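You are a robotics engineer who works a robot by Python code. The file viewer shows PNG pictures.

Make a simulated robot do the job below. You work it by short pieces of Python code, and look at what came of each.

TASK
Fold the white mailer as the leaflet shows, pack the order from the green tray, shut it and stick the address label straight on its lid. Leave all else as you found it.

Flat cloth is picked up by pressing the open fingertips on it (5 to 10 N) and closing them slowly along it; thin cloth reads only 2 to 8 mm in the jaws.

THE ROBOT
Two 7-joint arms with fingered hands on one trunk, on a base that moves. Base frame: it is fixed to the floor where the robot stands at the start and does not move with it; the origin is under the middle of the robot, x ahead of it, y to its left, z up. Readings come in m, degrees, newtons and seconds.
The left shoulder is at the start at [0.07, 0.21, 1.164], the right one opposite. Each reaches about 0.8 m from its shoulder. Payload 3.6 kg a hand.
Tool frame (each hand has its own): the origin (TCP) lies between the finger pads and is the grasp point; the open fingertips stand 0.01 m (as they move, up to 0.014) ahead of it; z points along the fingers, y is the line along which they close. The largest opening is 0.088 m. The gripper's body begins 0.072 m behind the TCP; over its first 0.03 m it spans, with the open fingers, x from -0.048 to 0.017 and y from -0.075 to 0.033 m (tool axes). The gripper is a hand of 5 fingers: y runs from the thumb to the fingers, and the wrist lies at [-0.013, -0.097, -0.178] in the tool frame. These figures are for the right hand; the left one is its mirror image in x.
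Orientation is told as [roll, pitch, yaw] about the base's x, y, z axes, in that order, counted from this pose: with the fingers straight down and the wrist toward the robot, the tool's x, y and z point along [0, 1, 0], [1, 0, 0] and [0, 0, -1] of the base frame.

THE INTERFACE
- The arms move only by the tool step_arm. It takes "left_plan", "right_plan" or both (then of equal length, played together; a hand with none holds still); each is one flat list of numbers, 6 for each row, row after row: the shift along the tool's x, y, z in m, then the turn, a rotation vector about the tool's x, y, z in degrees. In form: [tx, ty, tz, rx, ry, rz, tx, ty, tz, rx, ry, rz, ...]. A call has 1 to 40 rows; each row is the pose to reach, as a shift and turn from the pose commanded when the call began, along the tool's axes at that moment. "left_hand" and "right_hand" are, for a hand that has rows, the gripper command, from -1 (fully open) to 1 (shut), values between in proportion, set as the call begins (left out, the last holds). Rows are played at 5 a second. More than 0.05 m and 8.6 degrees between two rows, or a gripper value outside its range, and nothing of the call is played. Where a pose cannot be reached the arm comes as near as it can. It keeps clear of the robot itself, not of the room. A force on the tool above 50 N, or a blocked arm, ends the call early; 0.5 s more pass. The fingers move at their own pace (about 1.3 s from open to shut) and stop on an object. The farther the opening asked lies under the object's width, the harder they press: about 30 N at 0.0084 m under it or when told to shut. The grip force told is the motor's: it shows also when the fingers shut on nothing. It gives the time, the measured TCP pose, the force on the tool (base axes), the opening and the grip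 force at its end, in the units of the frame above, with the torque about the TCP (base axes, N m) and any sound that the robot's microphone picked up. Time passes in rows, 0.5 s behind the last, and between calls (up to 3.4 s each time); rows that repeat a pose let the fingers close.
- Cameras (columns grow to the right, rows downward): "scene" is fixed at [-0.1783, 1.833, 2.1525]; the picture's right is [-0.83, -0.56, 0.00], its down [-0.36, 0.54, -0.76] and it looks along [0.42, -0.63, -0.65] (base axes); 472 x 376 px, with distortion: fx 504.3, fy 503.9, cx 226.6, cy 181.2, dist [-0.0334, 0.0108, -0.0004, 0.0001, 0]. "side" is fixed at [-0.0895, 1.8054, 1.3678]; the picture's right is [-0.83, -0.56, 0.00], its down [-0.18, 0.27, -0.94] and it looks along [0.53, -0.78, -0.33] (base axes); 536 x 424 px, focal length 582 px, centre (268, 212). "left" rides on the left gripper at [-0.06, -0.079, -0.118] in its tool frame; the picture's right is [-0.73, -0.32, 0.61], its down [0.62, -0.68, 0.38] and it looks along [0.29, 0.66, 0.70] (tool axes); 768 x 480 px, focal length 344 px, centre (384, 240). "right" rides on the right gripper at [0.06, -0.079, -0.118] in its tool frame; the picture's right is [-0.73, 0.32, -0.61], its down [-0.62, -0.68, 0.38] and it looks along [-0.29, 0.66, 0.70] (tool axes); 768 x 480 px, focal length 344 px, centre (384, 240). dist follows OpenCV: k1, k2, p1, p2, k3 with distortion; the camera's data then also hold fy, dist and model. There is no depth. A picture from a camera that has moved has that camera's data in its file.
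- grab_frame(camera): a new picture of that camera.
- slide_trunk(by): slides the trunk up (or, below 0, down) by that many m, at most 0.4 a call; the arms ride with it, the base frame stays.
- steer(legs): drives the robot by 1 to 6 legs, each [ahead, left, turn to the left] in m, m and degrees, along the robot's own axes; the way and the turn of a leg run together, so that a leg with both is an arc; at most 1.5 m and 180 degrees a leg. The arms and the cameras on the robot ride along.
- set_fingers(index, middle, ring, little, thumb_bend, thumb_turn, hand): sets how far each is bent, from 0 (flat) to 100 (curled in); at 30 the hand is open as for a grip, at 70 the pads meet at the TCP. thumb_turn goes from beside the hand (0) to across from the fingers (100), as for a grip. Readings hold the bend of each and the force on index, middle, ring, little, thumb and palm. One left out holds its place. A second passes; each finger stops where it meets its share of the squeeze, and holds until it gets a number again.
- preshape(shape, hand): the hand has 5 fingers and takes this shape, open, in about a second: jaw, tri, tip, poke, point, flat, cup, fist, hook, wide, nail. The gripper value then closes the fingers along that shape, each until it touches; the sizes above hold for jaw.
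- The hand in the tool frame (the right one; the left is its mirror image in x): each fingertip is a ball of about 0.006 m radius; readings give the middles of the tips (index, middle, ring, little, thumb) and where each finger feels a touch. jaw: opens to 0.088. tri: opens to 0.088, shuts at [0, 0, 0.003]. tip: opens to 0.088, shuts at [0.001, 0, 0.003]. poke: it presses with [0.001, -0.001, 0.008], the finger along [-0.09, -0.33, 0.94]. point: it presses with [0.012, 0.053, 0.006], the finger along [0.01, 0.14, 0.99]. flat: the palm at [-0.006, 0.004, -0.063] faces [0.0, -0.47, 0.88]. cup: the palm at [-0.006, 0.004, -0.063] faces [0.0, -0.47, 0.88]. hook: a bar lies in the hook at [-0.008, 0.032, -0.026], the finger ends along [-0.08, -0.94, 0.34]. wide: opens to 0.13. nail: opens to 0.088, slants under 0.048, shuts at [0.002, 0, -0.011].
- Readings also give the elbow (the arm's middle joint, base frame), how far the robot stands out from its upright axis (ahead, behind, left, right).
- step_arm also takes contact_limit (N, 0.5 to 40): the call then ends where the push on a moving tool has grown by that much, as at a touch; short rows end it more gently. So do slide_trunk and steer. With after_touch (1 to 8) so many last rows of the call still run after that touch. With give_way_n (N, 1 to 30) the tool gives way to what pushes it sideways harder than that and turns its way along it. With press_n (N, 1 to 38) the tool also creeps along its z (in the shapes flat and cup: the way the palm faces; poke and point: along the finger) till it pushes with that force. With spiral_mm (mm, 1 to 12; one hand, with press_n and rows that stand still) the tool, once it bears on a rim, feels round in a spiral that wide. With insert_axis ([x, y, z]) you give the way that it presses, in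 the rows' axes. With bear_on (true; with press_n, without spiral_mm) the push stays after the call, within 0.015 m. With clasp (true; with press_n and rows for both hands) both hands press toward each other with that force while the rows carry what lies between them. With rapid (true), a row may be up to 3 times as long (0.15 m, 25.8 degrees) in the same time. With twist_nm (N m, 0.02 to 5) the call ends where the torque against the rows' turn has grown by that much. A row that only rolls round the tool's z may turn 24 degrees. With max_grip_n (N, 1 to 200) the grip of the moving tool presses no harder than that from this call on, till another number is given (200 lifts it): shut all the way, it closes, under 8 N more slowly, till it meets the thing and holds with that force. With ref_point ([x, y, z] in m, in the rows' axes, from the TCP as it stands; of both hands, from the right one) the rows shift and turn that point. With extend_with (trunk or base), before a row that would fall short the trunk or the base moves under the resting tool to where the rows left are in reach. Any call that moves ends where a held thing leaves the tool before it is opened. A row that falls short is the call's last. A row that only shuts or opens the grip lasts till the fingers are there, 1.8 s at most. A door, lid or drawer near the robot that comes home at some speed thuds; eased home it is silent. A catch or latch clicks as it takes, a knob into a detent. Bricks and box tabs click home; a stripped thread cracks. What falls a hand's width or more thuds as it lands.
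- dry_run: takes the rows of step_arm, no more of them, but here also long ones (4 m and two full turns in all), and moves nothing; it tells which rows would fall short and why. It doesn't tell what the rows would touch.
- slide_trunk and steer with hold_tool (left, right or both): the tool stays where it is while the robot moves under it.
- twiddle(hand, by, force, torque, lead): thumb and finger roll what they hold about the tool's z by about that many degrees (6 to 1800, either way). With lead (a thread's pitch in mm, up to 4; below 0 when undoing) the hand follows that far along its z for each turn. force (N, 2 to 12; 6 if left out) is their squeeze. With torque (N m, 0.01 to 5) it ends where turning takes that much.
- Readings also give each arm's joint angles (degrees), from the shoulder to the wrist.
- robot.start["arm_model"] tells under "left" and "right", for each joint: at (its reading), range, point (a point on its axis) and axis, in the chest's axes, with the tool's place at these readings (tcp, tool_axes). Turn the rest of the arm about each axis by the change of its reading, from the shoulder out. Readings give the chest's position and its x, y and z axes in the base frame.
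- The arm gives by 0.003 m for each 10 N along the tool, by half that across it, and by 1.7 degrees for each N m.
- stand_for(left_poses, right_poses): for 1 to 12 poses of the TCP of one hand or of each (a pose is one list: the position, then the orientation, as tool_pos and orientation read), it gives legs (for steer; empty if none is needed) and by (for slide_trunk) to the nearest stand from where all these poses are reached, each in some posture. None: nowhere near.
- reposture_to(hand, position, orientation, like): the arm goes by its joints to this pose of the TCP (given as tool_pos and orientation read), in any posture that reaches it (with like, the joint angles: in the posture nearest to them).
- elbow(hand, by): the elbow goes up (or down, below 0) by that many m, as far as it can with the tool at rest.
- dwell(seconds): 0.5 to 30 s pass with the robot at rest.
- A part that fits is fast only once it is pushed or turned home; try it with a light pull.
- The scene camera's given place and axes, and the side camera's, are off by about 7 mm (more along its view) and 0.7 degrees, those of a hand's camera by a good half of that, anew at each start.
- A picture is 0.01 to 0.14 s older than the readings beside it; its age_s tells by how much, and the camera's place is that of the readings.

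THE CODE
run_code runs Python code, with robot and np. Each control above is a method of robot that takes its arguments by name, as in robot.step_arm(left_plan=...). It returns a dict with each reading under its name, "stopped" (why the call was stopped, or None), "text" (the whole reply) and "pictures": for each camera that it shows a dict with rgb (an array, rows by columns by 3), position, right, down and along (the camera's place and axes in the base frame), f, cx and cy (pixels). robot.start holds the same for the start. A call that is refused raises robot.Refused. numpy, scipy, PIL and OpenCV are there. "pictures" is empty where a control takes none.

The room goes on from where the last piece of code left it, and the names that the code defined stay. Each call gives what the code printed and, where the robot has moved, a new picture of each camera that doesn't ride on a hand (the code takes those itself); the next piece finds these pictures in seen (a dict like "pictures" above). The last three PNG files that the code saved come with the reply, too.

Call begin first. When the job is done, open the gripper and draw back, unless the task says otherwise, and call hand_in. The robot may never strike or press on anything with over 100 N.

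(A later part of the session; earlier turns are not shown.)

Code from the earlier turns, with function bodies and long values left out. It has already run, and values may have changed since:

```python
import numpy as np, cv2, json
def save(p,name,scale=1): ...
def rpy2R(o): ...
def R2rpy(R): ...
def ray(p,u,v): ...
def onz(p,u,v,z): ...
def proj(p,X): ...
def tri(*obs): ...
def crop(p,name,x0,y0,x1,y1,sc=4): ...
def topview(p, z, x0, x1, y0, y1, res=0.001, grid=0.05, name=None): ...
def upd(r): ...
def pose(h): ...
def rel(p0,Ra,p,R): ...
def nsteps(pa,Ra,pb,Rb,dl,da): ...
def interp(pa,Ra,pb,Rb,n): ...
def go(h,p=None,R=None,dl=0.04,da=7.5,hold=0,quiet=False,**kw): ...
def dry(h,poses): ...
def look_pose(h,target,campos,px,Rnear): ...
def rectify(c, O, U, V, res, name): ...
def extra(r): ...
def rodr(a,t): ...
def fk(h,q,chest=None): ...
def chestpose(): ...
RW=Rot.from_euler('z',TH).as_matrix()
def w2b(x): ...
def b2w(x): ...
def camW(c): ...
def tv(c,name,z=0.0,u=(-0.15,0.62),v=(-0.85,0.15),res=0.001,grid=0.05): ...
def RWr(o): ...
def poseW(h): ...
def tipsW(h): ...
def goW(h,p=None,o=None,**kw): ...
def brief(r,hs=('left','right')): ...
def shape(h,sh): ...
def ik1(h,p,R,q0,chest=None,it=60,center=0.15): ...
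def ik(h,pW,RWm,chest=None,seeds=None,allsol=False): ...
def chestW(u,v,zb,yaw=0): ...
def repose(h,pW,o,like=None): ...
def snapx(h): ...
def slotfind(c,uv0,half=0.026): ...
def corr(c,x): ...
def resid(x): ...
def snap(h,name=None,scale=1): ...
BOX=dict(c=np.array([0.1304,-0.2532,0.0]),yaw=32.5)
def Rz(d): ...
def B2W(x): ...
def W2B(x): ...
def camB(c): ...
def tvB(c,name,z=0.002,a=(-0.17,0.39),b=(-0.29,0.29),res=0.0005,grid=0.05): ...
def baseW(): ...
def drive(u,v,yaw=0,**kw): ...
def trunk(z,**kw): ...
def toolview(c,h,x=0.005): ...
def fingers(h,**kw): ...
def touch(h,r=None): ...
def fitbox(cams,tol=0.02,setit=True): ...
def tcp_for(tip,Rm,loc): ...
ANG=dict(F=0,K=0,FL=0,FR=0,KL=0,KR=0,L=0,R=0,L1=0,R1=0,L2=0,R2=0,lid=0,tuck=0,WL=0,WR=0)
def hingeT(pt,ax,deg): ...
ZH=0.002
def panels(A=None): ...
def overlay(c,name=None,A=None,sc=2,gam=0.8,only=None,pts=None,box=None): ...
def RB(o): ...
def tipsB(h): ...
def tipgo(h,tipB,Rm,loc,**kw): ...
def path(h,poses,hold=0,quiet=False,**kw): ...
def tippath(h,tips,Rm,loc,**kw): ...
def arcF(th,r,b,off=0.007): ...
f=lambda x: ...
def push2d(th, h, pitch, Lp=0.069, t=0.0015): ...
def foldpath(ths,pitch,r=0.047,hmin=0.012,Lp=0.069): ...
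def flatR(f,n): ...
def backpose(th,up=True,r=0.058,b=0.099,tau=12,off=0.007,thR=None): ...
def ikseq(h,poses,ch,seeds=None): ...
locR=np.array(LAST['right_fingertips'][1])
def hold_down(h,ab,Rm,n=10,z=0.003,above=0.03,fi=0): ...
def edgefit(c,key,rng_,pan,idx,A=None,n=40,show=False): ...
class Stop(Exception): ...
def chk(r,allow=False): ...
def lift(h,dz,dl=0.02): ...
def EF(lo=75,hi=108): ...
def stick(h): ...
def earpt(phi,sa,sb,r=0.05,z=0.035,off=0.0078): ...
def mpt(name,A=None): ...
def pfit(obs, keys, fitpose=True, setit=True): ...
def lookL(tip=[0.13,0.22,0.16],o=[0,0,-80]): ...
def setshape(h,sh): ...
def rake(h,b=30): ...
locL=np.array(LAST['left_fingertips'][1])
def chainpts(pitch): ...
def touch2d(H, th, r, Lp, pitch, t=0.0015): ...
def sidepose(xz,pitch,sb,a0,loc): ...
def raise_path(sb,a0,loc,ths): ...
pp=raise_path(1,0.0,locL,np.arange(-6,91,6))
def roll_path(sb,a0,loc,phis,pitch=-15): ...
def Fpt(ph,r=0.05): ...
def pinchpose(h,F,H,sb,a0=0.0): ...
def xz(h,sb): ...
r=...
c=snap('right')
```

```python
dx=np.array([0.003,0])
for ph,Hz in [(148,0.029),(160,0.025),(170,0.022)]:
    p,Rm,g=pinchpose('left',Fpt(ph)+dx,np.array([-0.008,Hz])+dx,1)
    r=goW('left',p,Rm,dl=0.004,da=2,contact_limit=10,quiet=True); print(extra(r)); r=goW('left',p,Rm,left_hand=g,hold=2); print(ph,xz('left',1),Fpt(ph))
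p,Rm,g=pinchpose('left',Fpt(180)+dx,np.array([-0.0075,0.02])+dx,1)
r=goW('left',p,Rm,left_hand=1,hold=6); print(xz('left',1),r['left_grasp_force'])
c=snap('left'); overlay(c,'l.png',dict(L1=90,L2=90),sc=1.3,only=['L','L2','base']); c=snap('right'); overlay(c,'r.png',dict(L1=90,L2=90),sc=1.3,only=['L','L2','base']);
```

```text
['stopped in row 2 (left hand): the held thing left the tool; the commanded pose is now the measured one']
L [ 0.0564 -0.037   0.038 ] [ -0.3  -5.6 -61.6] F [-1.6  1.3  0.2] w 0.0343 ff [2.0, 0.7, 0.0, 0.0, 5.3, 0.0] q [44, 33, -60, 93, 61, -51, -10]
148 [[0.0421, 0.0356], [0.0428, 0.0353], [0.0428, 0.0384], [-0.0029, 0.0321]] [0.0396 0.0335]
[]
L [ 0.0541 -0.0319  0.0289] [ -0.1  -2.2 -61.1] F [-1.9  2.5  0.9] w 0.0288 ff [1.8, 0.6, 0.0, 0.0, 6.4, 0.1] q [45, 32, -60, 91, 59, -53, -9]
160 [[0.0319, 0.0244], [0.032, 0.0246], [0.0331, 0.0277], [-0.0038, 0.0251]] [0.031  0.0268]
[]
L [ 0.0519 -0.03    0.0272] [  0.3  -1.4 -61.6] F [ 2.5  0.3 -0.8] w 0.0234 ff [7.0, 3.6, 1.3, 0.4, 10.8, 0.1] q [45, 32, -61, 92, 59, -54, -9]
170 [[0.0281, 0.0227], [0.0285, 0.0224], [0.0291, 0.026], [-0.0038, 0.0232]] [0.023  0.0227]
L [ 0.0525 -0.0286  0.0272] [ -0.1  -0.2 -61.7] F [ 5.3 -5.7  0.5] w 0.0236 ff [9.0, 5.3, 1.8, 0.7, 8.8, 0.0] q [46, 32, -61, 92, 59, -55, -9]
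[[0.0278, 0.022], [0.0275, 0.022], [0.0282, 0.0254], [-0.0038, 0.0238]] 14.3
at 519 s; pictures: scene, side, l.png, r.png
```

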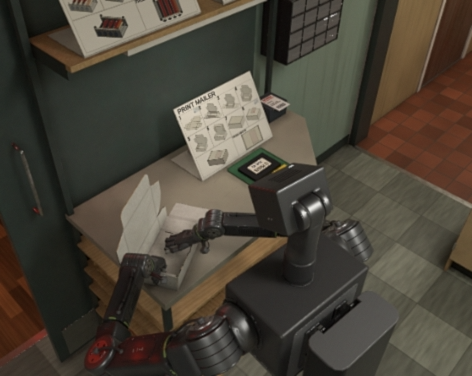

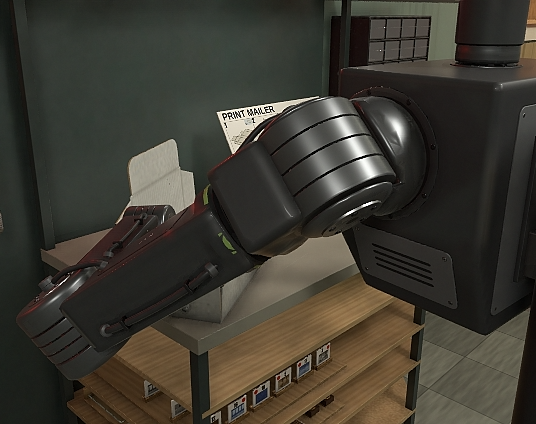

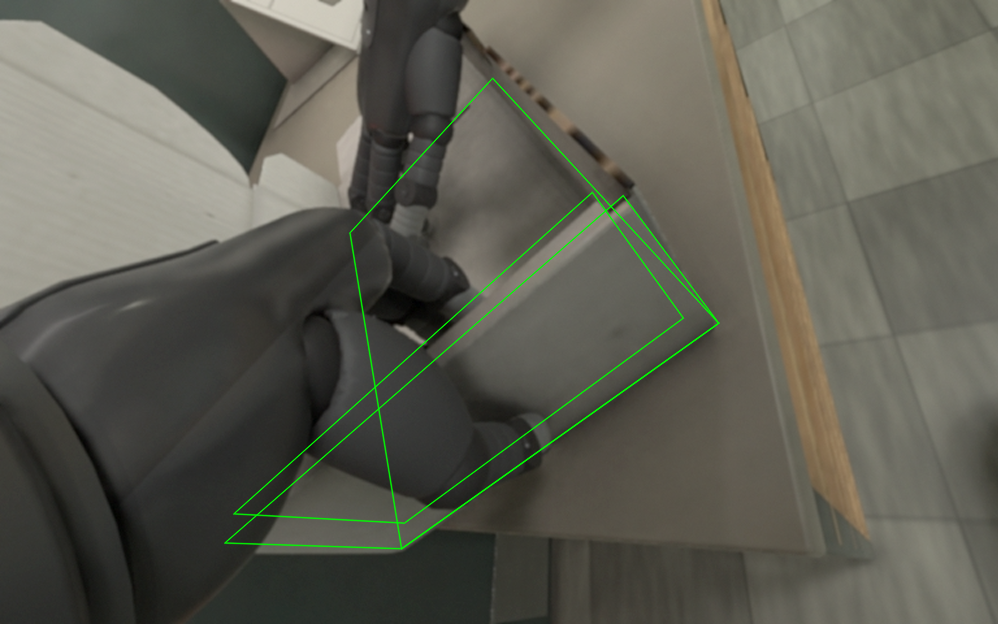

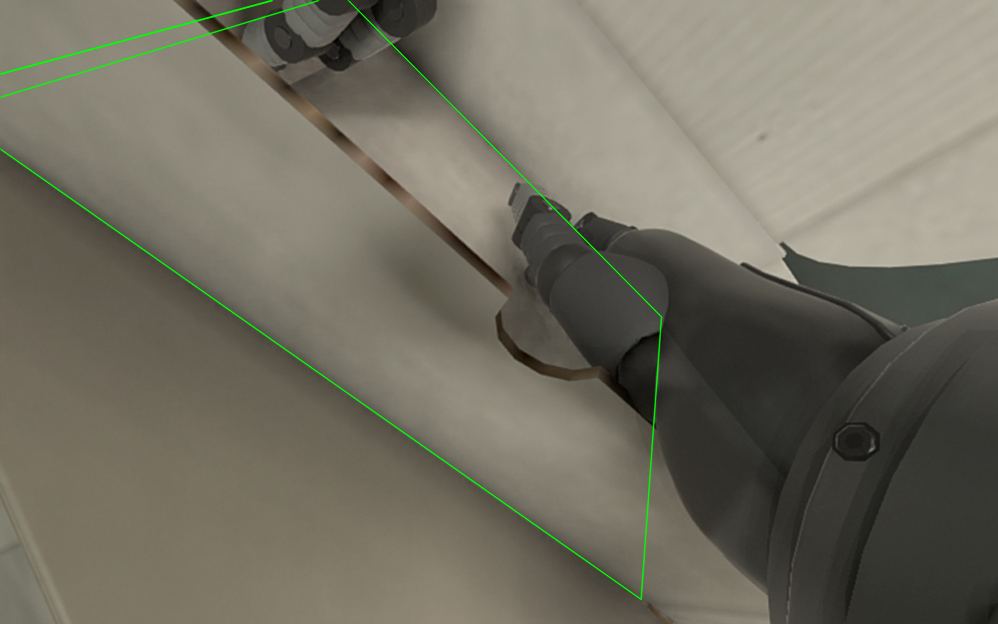

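```python
p,Rm,g=pinchpose('left',Fpt(180)+dx*1.8,np.array([-0.0075,0.02])+dx*1.8,1)
for n in (20,26,32):
    r=goW('left',p,Rm,left_hand=1,max_grip_n=n,hold=6); print(n,xz('left',1),r['left_grasp_force'])
    if r['left_gripper_width']<0.013: break
print(r['text'])
```

```text
L [ 0.0526 -0.0288  0.0267] [  0.    0.  -61.6] F [ 3.4 -2.5  7.8] w 0.0218 ff [11.5, 6.8, 2.6, 0.8, 16.1, 0.0] q [46, 32, -61, 91, 59, -55, -9]
20 [[0.0269, 0.0206], [0.0277, 0.0214], [0.027, 0.0248], [-0.0038, 0.0225]] 20.0
L [ 0.0515 -0.0279  0.0273] [  0.1   0.1 -61.6] F [ 4.  -0.5  8.9] w 0.0201 ff [12.7, 6.9, 2.8, 0.4, 19.3, 0.0] q [46, 32, -61, 91, 59, -55, -9]
26 [[0.0246, 0.0225], [0.0245, 0.0237], [0.0239, 0.0249], [-0.0036, 0.0235]] 26.3
L [ 0.0518 -0.0268  0.0259] [ -0.1   0.1 -61.3] F [-0.4  3.4  0.6] w 0.0153 ff [13.9, 3.5, 0.0, 0.0, 21.5, 0.0] q [46, 32, -61, 92, 59, -55, -8]
  >> stopped in row 2 (right hand): the held thing left the tool; the commanded pose is now the measured one
32 [[0.0153, 0.0227], [0.0162, 0.0242], [0.0191, 0.025], [-0.0008, 0.0235]] 30.1
t: 523.3
left_tool_pos: [0.5407, 1.1247, 0.8759]
left_orientation: [-0.1, 0.1, -71.3]
left_ft_force: [0.2, 3.4, 0.6]
left_ft_torque: [0.0, -0.04, 0.09]
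left_gripper_width: 0.0153
left_grasp_force: 30.1
left_shape: jaw
left_bend: [69.0, 69.0, 66.0, 67.0, 64.0, 100.0]
left_finger forces: [13.9, 3.5, 0.0, 0.0, 21.5, 0.0]
left_fingertips: [[-0.0126, 0.0085, 0.0012], [0.0091, 0.0095, -0.0003], [0.0215, 0.0124, -0.0012], [0.0361, 0.0121, -0.0116], [-0.0023, -0.0076, 0.0004]]
left_touch: [[-0.0129, 0.0056, 0.0013], [0.0083, 0.0062, 0.0], -, -, [-0.0018, -0.0037, -0.0005]]
left_joint angles: [45.6, 32.3, -61.1, 91.6, 58.8, -55.3, -8.4]
left_elbow: [0.3771, 1.4717, 1.062]
right_tool_pos: [0.5524, 0.9811, 0.8433]
right_orientation: [-0.1, -2.5, 18.1]
right_ft_force: [-4.5, -3.4, 17.8]
right_still pressing with: 20
right_ft_torque: [0.31, -1.06, 0.01]
right_gripper_width: 0.0276
right_grasp_force: 8.9
right_shape: fingers
right_bend: [22.0, 28.0, 19.0, 32.0, 74.0, 14.0]
right_finger forces: [7.3, 9.6, 0.9, 0.0, 0.1, 0.0]
right_fingertips: [[0.0057, 0.0619, -0.0128], [-0.0094, 0.055, -0.015], [-0.0239, 0.0621, -0.012], [-0.0392, 0.0459, -0.0151], [0.0336, 0.0474, -0.0406]]
right_touch: [[0.0096, 0.066, -0.0074], [-0.0078, 0.0536, -0.0073], [-0.025, 0.0662, -0.007], -, -]
right_joint angles: [43.5, 28.0, -60.4, 82.7, 40.7, -49.3, 14.8]
right_elbow: [0.1931, 0.8134, 1.0451]
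left joints allow a turn about the tool's z of: [80.0, -60.0]
trunk travel left (down, up): [-0.778, 0.162]
robot x, y, heading: [0.0178, 1.2062, -15.4]
stands out: [0.655, 0.267, 0.43, 0.41]
chest position: [0.0147, 1.2069, 1.2415]
chest axes: [[0.9646, -0.2637, 0.0001], [0.2637, 0.9646, -0.0003], [0.0, 0.0003, 1.0]]
stopped in row 2 (right hand): the held thing left the tool; the commanded pose is now the measured one
at 523 s; pictures: scene, side
```

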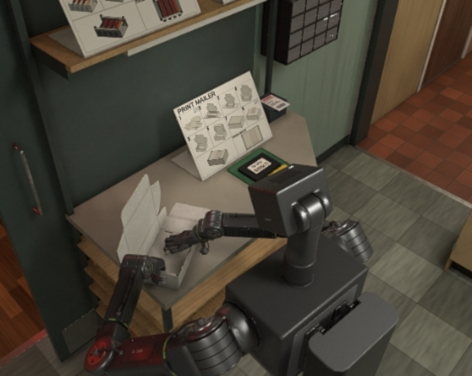

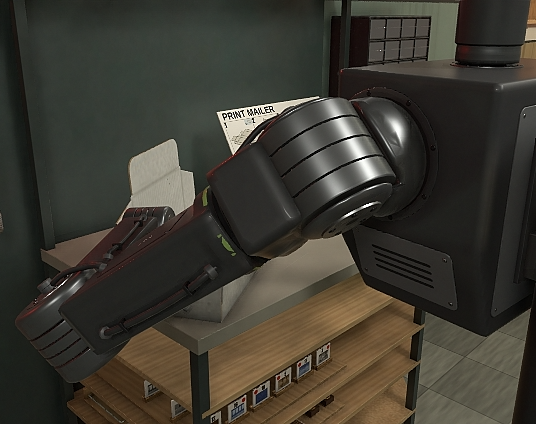

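```python
r=upd(robot.dwell(seconds=1)); brief(r); print(xz('left',1))
for g in (0.5,0.2):
    r=goW('left',left_hand=g,hold=3); print(xz('left',1))
c=snap('right'); overlay(c,'r.png',dict(L1=90,L2=90),sc=1.3,only=['base']);c=snap('left'); overlay(c,'l.png',dict(L1=90,L2=90),sc=1.3,only=['base']);
```

```text
L [ 0.0506 -0.0261  0.0269] [  0.    0.  -61.5] F [-1.2  4.6 -1.2] w 0.0115 ff [12.1, 4.3, 2.5, 0.1, 23.3, 0.0] q [46, 32, -61, 92, 59, -55, -9]
R [ 0.0889 -0.1665 -0.0083] [-0.1 -2.6 28.2] F [-5.  -2.7 19.1] w 0.0275 ff [7.0, 7.0, 4.5, 0.0, 0.0, 0.0] q [43, 28, -60, 82, 41, -49, 14]
[[0.0141, 0.0238], [0.0162, 0.0232], [0.0152, 0.0261], [-0.0009, 0.025]]
L [ 0.0508 -0.0263  0.027 ] [  0.1   0.  -61.5] F [-0.2  0.1 -0.1] w 0.0239 ff [0.0, 0.0, 0.1, 0.0, 0.0, 0.0] q [46, 32, -61, 92, 59, -55, -9]
  >> heard: click, click
[[0.0228, 0.0227], [0.0235, 0.0222], [0.0231, 0.0249], [-0.011, 0.0227]]
L [ 0.0507 -0.0263  0.0271] [  0.    0.  -61.5] F [0.6 0.4 0.4] w 0.0368 ff [0.0, 0.1, 0.1, 0.0, 0.0, 0.1] q [46, 32, -61, 92, 59, -55, -9]
[[0.0294, 0.022], [0.0309, 0.0225], [0.0302, 0.0254], [-0.0186, 0.0229]]
at 529 s; pictures: scene, side, r.png, l.png
```

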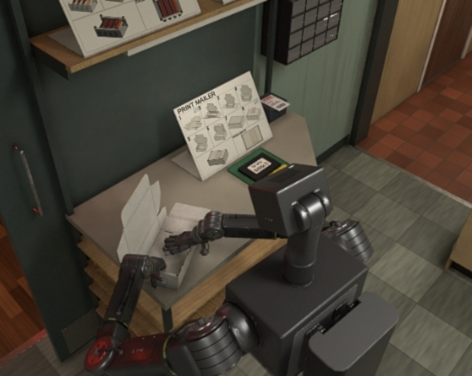

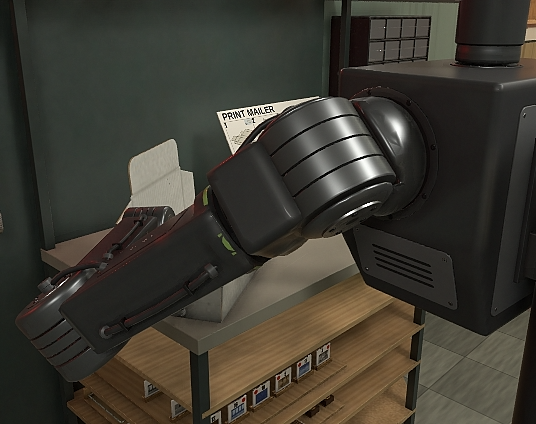

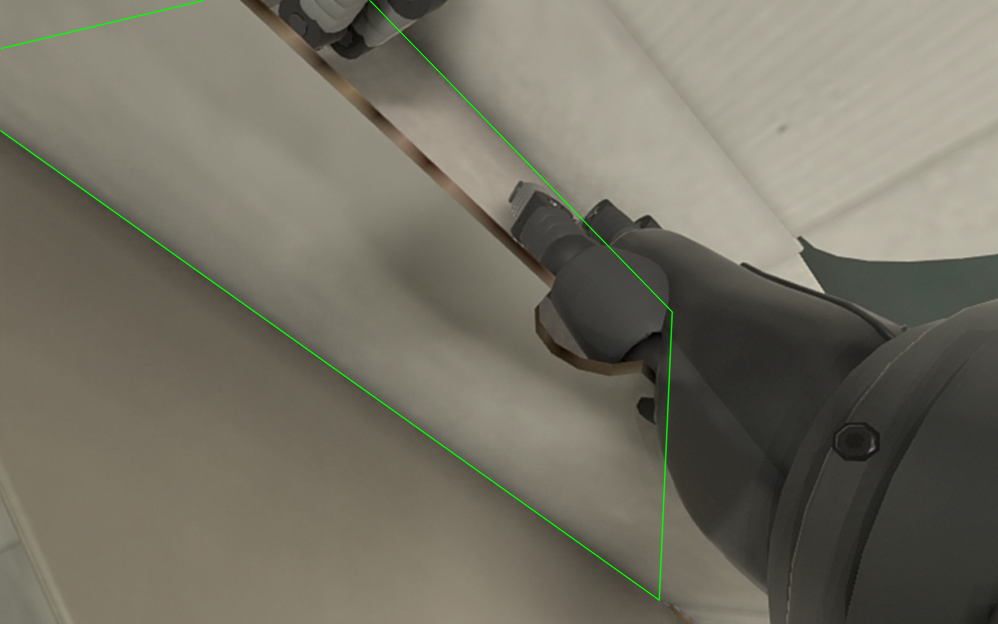

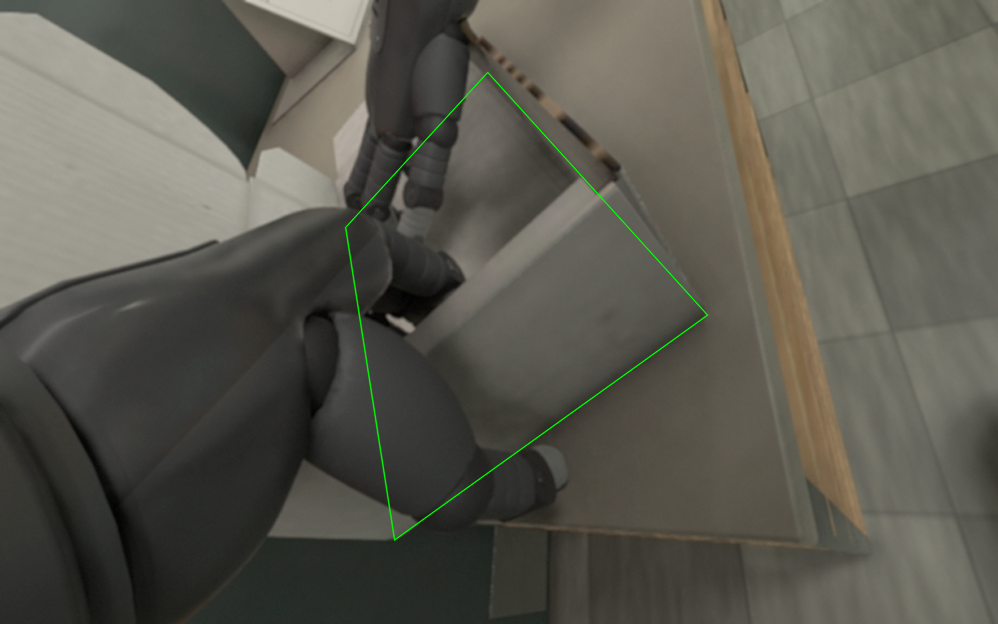

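```python
ANG.update(L=90,L1=90,L2=90,K=88,F=87)
lift('left',0.09); lift('right',0.13)
tipgo('right',[-0.05,-0.12,0.13],RB([0,0,25]),locR,hold=2)
c=snap('right'); overlay(c,'r.png',sc=1.6,only=['base','L','F'])
chk(goW('left',B2W([0.0,0.25,0.15]),RB([0,0,-80]),hold=2))
c2=snap('left'); overlay(c2,'l.png',sc=1.6,only=['base','L','F','R','R2','FR','KR']);
```

```text
R [ 0.086  -0.2842  0.1319] [ 0.3  0.  53.6] F [ 0.6 -0.6  0.2] w 0.027 ff [0.0, 0.0, 0.0, 0.0, 0.0, 0.0] q [55, 42, -49, 83, 82, -69, -31]
L [-0.0077  0.1029  0.1494] [ -0.3   0.  -51.5] F [ 0.1  0.  -0.7] w 0.0368 ff [0.1, 0.0, 0.0, 0.0, 0.1, 0.1] q [43, 62, -47, 123, 69, -63, 6]
at 539 s; pictures: scene, side, r.png, l.png
```

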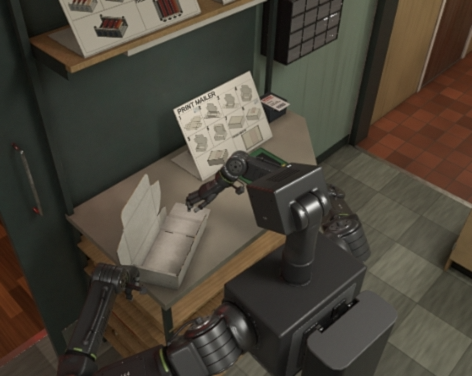

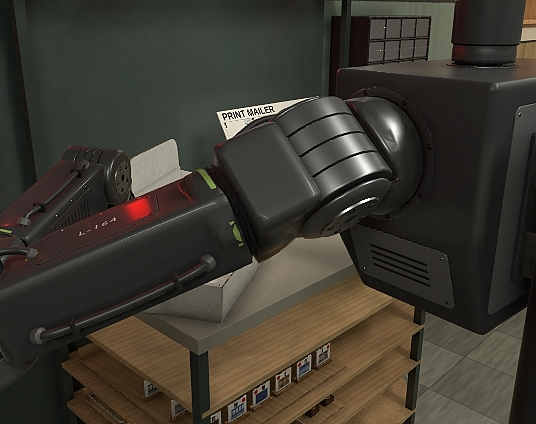

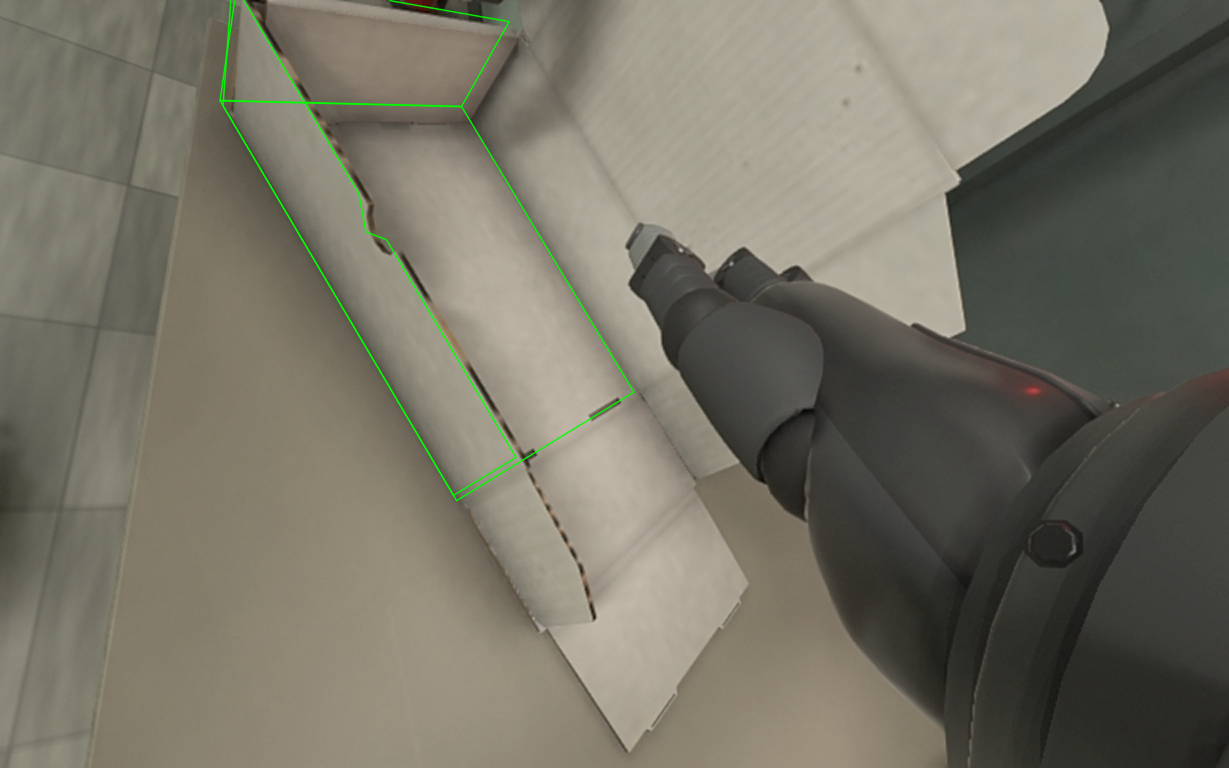

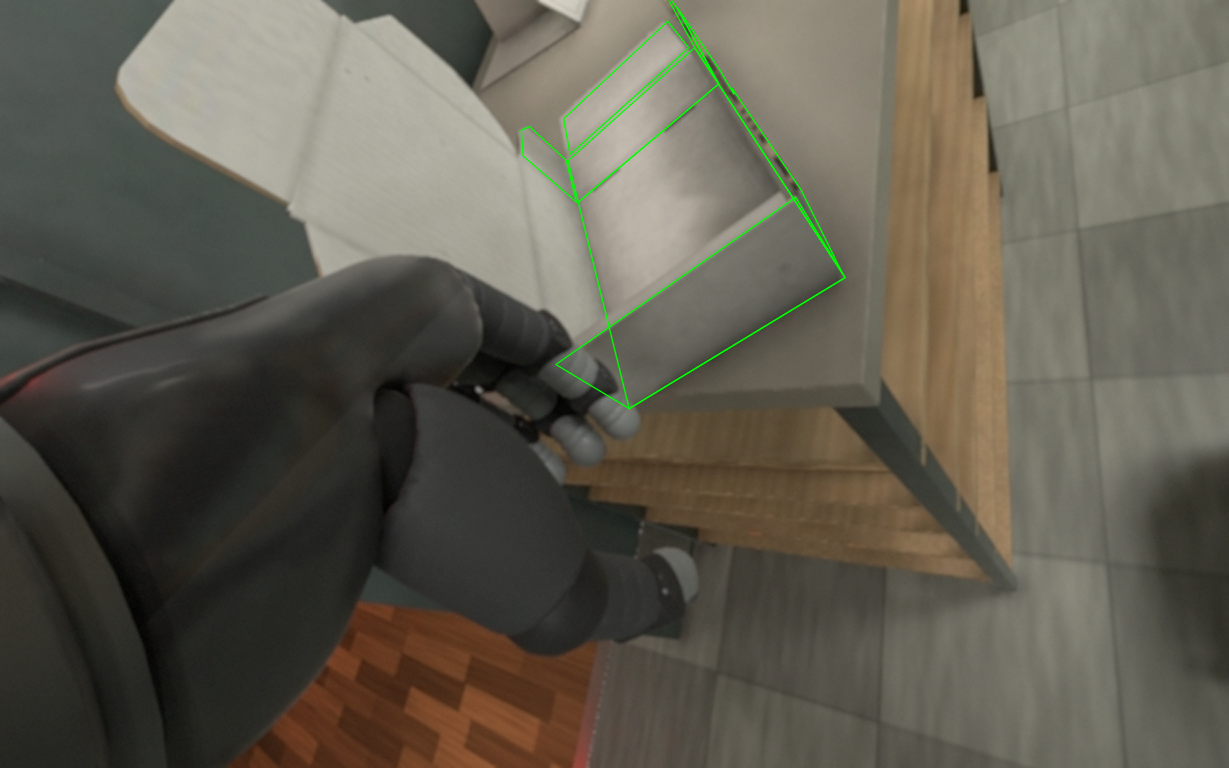

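```python
pfit([(c,('R2',1),(629,751),1.6),(c,('R2',2),(748,583),1.6),(c,('slot',2),(604,408),1.6),(c,('FR',2),(593,619),1.6),(c2,('base',3),(845,277),1.6)],['F'])
def boxat(cx,cy,yaw,pB,oB): return np.array([cx,cy,0])+Rz(yaw)@np.array(pB),Rz(yaw)@rpy2R(oB)
def seqmove(c0,y0,c1,y1,pB,oB,n): return [boxat(*(np.array(c0[:2])*(1-f)+np.array(c1[:2])*f),y0*(1-f)+y1*f,pB,oB) for f in np.linspace(0,1,n)]
sq=seqmove(BOX['c'],BOX['yaw'],[0.105,-0.21],-43,[0,0.111,0.045],[0,0,-90],5)
for st in [(-0.38,-0.05,1.24,-10),(-0.36,0.05,1.22,-20),(-0.37,-0.08,1.2,-15),(-0.37,0.0,1.2,-20)]:
    print(st,ikseq('left',sq,chestW(*st),[[46,40,-61,100,59,-55,-9]]))
```

```text
pose [ 0.1146 -0.1228] 28.9 {'F': 87.1} px [2.2 2.7 1.1 0.2 5.2]
(-0.38, -0.05, 1.24, -10) (-0.8, [[45, 51, -70, 119, 49, -52, 15], [70, 25, -87, 66, 112, -64, -76]])
(-0.36, 0.05, 1.22, -20) (7.4, [[50, 48, -75, 124, 38, -61, 37], [75, 9, -92, 41, 122, -74, -90]])
(-0.37, -0.08, 1.2, -15) (6.0, [[41, 66, -62, 130, 54, -52, 17], [79, 25, -96, 59, 125, -75, -93]])
(-0.37, 0.0, 1.2, -20) (7.5, [[47, 58, -69, 129, 45, -58, 31], [78, 20, -93, 53, 123, -74, -89]])
at 539 s; pictures: none, as the robot has not moved
```

```python
setshape('right','jaw')
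chk(goW('right',[0.0,-0.45,0.18],[0,0,45]))
drive(-0.41,-0.10,-3)
chk(goW('left',B2W([-0.012,0.111,0.12]),RB([0,0,-90]),left_hand=0.1,hold=2))
chk(goW('left',B2W([-0.012,0.111,0.035]),RB([0,0,-90]),dl=0.012,contact_limit=3))
goW('left',left_hand=1,max_grip_n=18,hold=6)
sq=seqmove(BOX['c'],BOX['yaw'],[0.11,-0.2],-14,[-0.012,0.111,0.036],[0,0,-90],26)
print(dry('left',[(w2b(p),RW@R) for p,R in sq[::5]])['text'].split('\n')[0])
r=path('left',sq[1:],hold=2,contact_limit=8)
p,R=poseW('left'); BOX['yaw']=R2rpy(R)[2]+90+4; BOX['c']=(p-Rz(BOX['yaw'])@[-0.012,0.111,0])*[1,1,0]
c=snap('left'); overlay(c,'l.png',sc=1.3,only=['base','L','F','R','R2','FR','KR']);
```

```text
right jaw [31.0, 30.0, 30.0, 34.0, 33.0, 97.0] [[0.0052, 0.0485, 0.0027], [-0.0086, 0.0498, 0.003], [-0.0231, 0.0498, -0.0002], [-0.0362, 0.0454, -0.0146], [0.0002, -0.0499, 0.0008]]
R [ 0.0036 -0.4523  0.1782] [-0.1  0.  45.2] F [ 0.4  0.4 -0.2] w 0.0808 ff [0.1, 0.1, 0.1, 0.0, 0.0, 0.1] q [46, 69, -39, 91, 98, -69, -39]
base [-0.413 -0.101 -3.   ] []
L [ 0.0502 -0.03    0.1195] [  0.4   0.1 -61.1] F [ 0.3 -0.4  0.1] w 0.0399 ff [0.0, 0.0, 0.0, 0.1, 0.0, 0.1] q [46, 46, -54, 118, 63, -67, 1]
L [ 0.0495 -0.0343  0.0338] [ -0.4   0.  -61.1] F [-0.6  0.4 -0.6] w 0.0399 ff [0.0, 0.0, 0.1, 0.1, 0.0, 0.0] q [38, 44, -58, 110, 57, -57, -4]
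L [ 0.0498 -0.0344  0.034 ] [ -0.4   0.  -61.1] F [0.2 0.3 0.6] w 0.0033 ff [10.2, 4.0, 1.5, 1.0, 16.5, 0.0] q [38, 44, -58, 110, 57, -57, -4]
every row is in reach
L [ 0.1246 -0.0884  0.0404] [   0.    -0.1 -104. ] F [ 0.5  0.3 -0.1] w 0.0025 ff [10.6, 5.5, 0.4, 0.3, 16.8, 0.0] q [57, 22, -64, 68, 91, -72, -68]
at 562 s; pictures: scene, side, l.png
```

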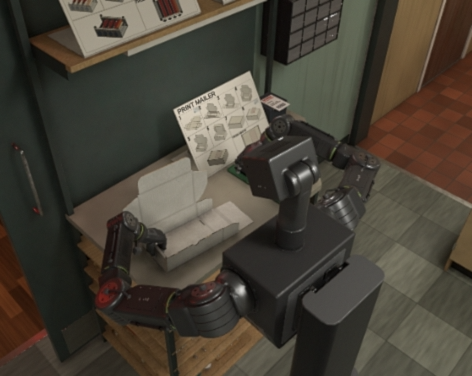

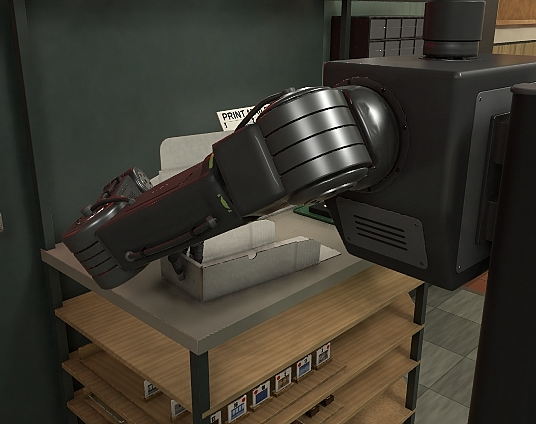

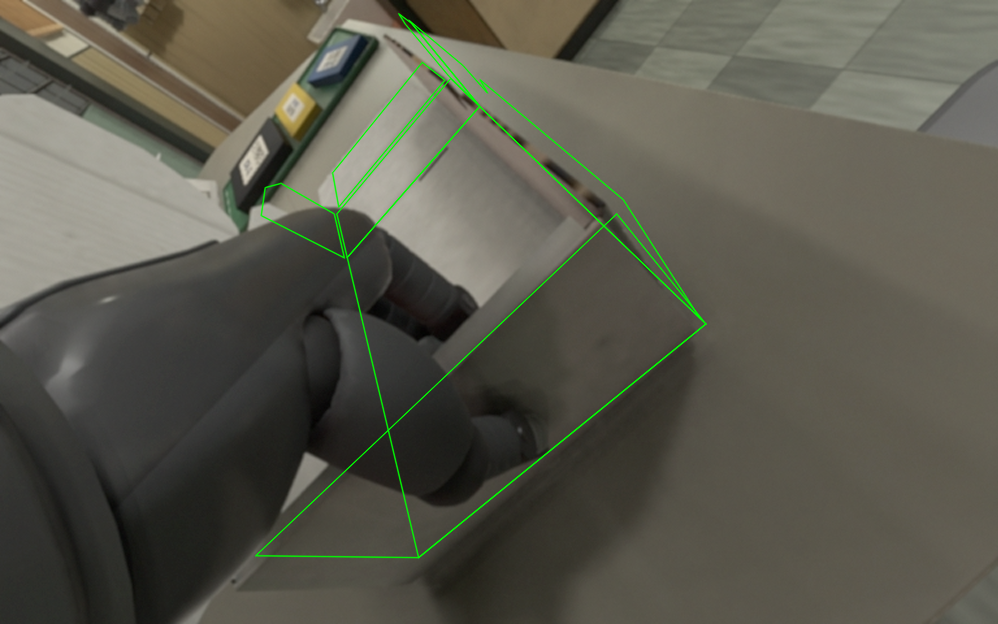

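```python
p,R=poseW('left'); goW('left',p+[0,0,-0.0065],dl=0.003,quiet=True)
goW('left',left_hand=0.1,hold=4,quiet=True); lift('left',0.09)
chk(goW('left',[0.04,-0.06,0.16],[0,0,-50],hold=2))
c=snap('left'); overlay(c,'l.png',sc=1.6,only=['base','L','F','R','R2','FR','KR']);
c2=snap('right'); overlay(c2,'r.png',sc=1.6,only=['base','L','F','R','R2','FR','KR']);
```

```text
L [ 0.04   -0.0601  0.158 ] [  0.1  -0.1 -49.7] F [ 0.  -0.1 -0.2] w 0.0399 ff [0.1, 0.0, 0.0, 0.0, 0.0, 0.0] q [70, 48, -79, 124, 58, -62, 32]
at 575 s; pictures: scene, side, l.png, r.png
```

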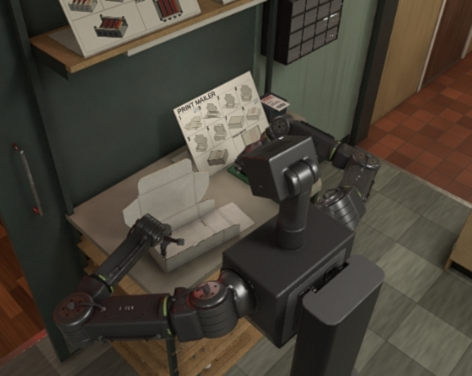

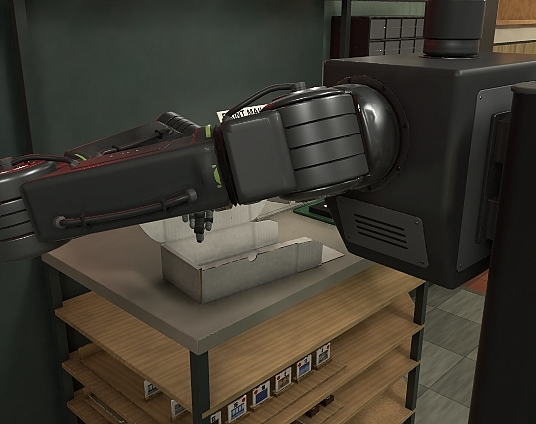

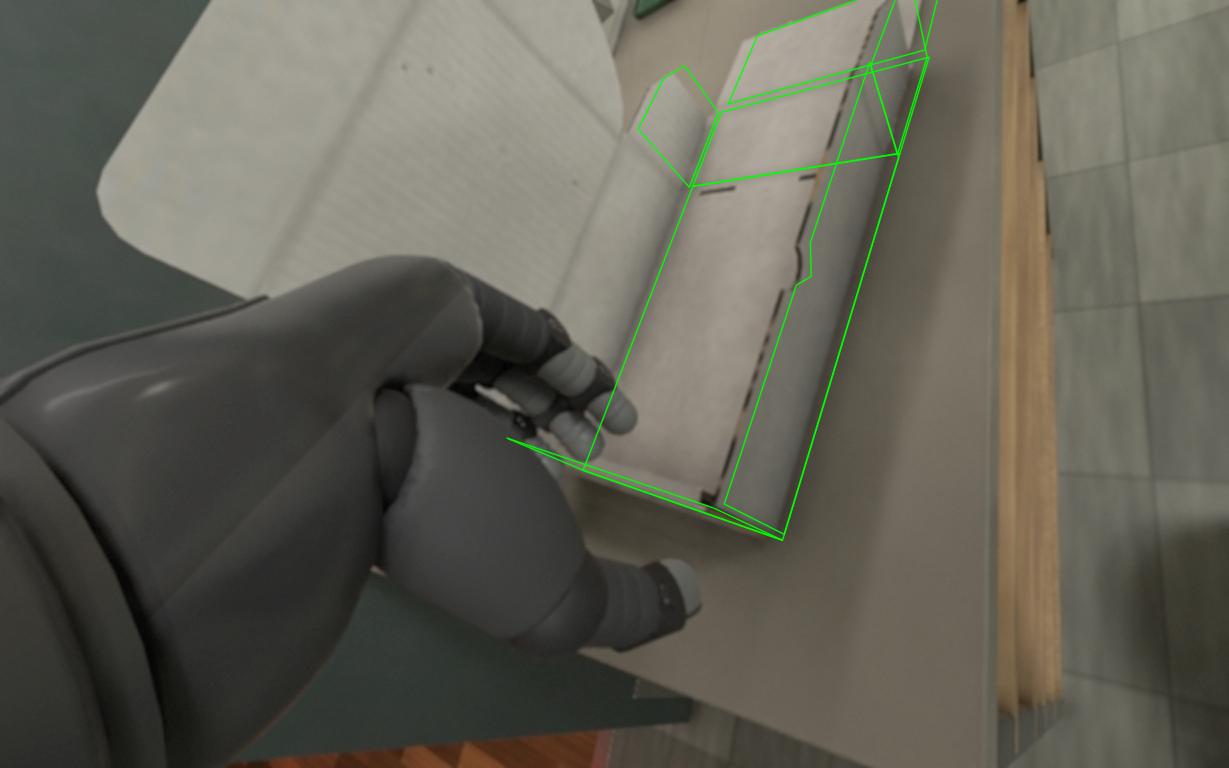

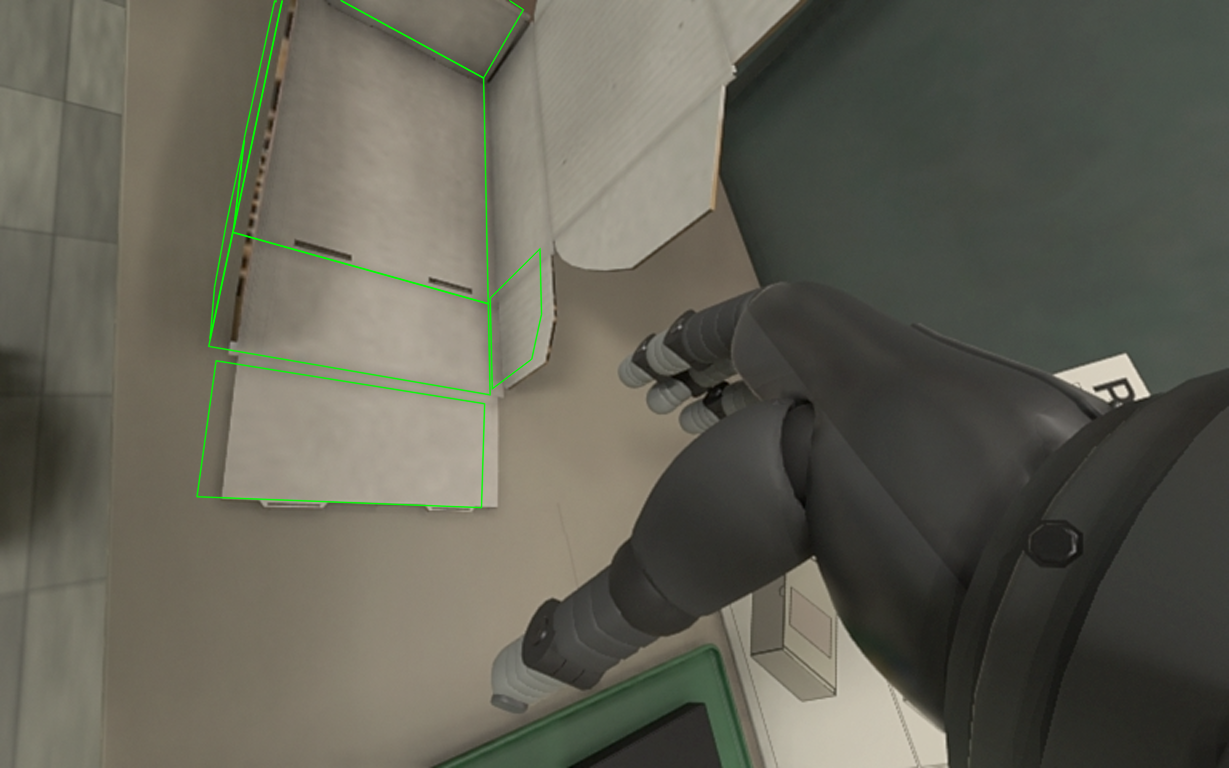

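```python
pfit([(c2,('R2',1),(222,498),1.6),(c2,('R2',2),(498,507),1.6),(c2,('slot',2),(450,285),1.6),(c2,('slot',3),(322,250),1.6),(c,('slot',2),(718,190),1.6),(c,('base',3),(776,541),1.6)],[])
sq=seqmove(BOX['c'],BOX['yaw'],[0.108,-0.21],-46,[-0.076,0.03,0.04],[0,0,0],26)
for st in [(-0.413,-0.101,1.24,-3),(-0.46,-0.15,1.24,0),(-0.48,-0.2,1.26,5)]:
    print(st,ikseq('left',[(sq[0][0]+[0,0,0.08],sq[0][1])]+sq[::5],chestW(*st),[[46,40,-61,100,30,-55,40]]))
```

```text
pose [ 0.123 -0.2  ] -9.1 {} px [0.9 1.9 1.1 1.4 1.  2.9]
(-0.413, -0.101, 1.24, -3) (12.5, [[100, 12, -118, 111, 50, -69, 107], [82, 26, -113, 101, 44, -40, 57]])
(-0.46, -0.15, 1.24, 0) (12.7, [[90, 21, -107, 105, 47, -68, 89], [81, 28, -109, 91, 58, -34, 36]])
(-0.48, -0.2, 1.26, 5) (13.5, [[78, 23, -96, 99, 42, -68, 73], [76, 25, -105, 80, 71, -31, 14]])
at 575 s; pictures: none, as the robot has not moved
```

```python
chk(goW('right',[-0.03,-0.47,0.2],[0,0,40],quiet=True))
drive(-0.47,-0.17,0)
chk(goW('left',sq[0][0]+[0,0,0.085],sq[0][1],hold=1))
chk(goW('left',sq[0][0],sq[0][1],dl=0.012,contact_limit=3,hold=1))
goW('left',left_hand=1,max_grip_n=18,hold=6)
z0=poseW('left')[0][2]
sq=[(np.r_[p[:2],z0],R) for p,R in sq]
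r=path('left',sq[1:],hold=2,contact_limit=8)
p,R=poseW('left'); BOX['yaw']=R2rpy(R)[2]+5; BOX['c']=(p-Rz(BOX['yaw'])@[-0.076,0.03,0])*[1,1,0]
c2=snap('right'); overlay(c2,'r.png',sc=1.6,only=['base','L','F','R','R2','FR','KR']);
```

```text
base [-0.47  -0.169  0.1  ] []
L [ 0.0538 -0.1569  0.1269] [ 0.2 -0.  -9.1] F [-0.2  0.5  0.4] w 0.0399 ff [0.0, 0.0, 0.0, 0.0, 0.1, 0.1] q [76, 26, -90, 106, 41, -77, 76]
L [ 0.0508 -0.1597  0.0384] [-0.2  0.2 -9.2] F [ 0.   0.  -0.3] w 0.0399 ff [0.1, 0.0, 0.0, 0.1, 0.0, 0.0] q [70, 24, -98, 99, 32, -67, 81]
L [ 0.0512 -0.1599  0.0388] [-0.2  0.2 -9.3] F [ 0.3  0.9 -0.6] w 0.0004 ff [8.9, 4.7, 1.0, 0.5, 15.1, 0.0] q [70, 24, -98, 99, 32, -67, 81]
L [ 0.0776 -0.1354  0.0386] [  0.3  -0.2 -45.6] F [-0.  -1.5  0. ] w 0.0001 ff [8.8, 3.7, 2.3, 0.8, 15.7, 0.0] q [80, 30, -108, 91, 60, -33, 32]
at 598 s; pictures: scene, side, r.png
```

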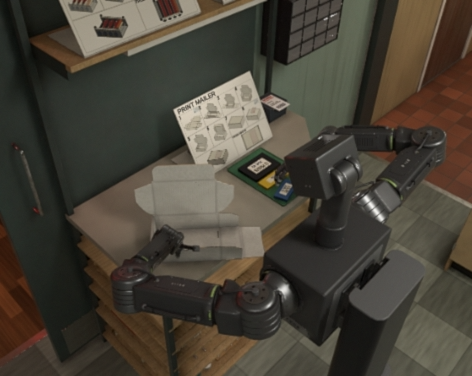

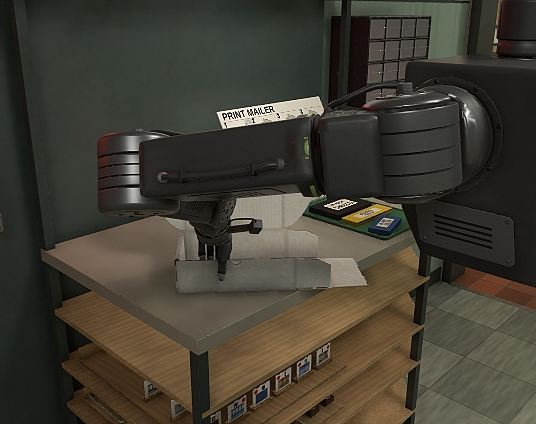

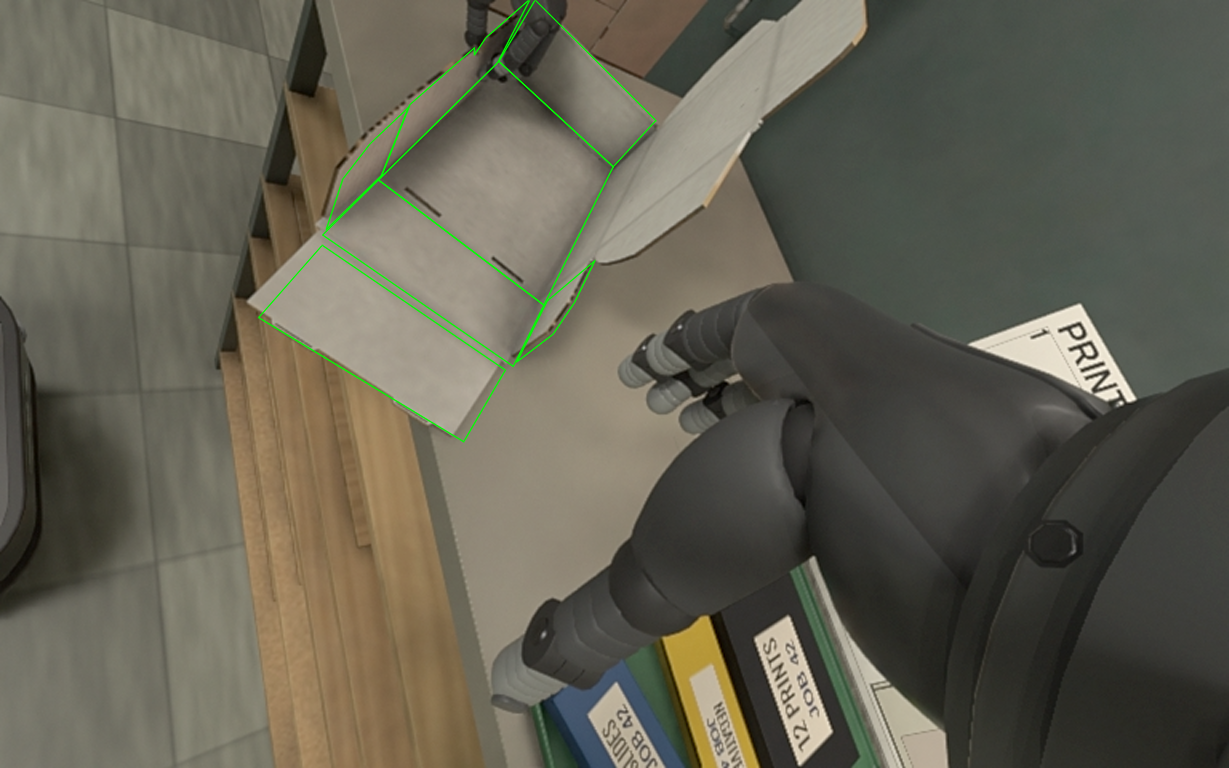

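```python
goW('left',left_hand=0.1,hold=4,quiet=True); lift('left',0.09)
PTL=setshape('left','point')[0]
PTR=setshape('right','point')[0]
c2=snap('right'); BOX['yaw']=-43; BOX['c']=(p-Rz(BOX['yaw'])@[-0.076,0.03,0])*[1,1,0]
pfit([(c2,('R2',1),(248,303),1.6),(c2,('R2',2),(456,434),1.6),(c2,('slot',2),(507,269),1.6),(c2,('slot',3),(422,202),1.6)],[])
Rl=RB([0,0,-12])
chk(tipgo('left',[0.025,0.01,0.125],Rl,PTL,quiet=True))
hold_down('left',[0.025,0.01],Rl,n=12,above=0.03)
c2=snap('right'); overlay(c2,'r.png',sc=1.6,only=['base','L','F','R','R2','FR','KR']);
Re=RB([0,0,90])
print(dry('right',[(w2b(tcp_for(B2W(t),Re,PTR)),RW@Re) for t in ([0.1,-0.25,0.1],[0.1,-0.17,0.016],[0.04,-0.09,0.016],[0.03,-0.25,0.1],[-0.1,-0.17,0.1],[-0.1,-0.166,0.016],[-0.04,-0.09,0.016])])['text'].split('\n')[0])
```

```text
left point [29.0, 100.0, 100.0, 100.0, 99.0, 87.0] [[-0.0106, 0.0522, 0.0004], [0.0082, -0.0057, -0.0484], [0.02, -0.0075, -0.0527], [0.0309, -0.0084, -0.0569], [-0.0148, 0.0261, -0.0209]]
right point [29.0, 100.0, 100.0, 100.0, 100.0, 87.0] [[0.012, 0.0516, 0.0003], [-0.0073, -0.0063, -0.0478], [-0.0207, -0.0085, -0.0531], [-0.0321, -0.0081, -0.0552], [0.0144, 0.0258, -0.0234]]
pose [ 0.1161 -0.2045] -41.9 {} px [1.2 1.4 0.2 0.3]
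L [ 0.1189 -0.1669  0.006 ] [ -0.2  -1.1 -53.9] F [-2.7  2.9 11.1] w 0.0804 ff [10.9, 0.0, 0.0, 0.0, 0.0, 0.0] q [74, 19, -104, 68, 84, -29, -3]
holder tip [0.0264 0.0072 0.0074]
every row is in reach
at 618 s; pictures: scene, side, r.png
```

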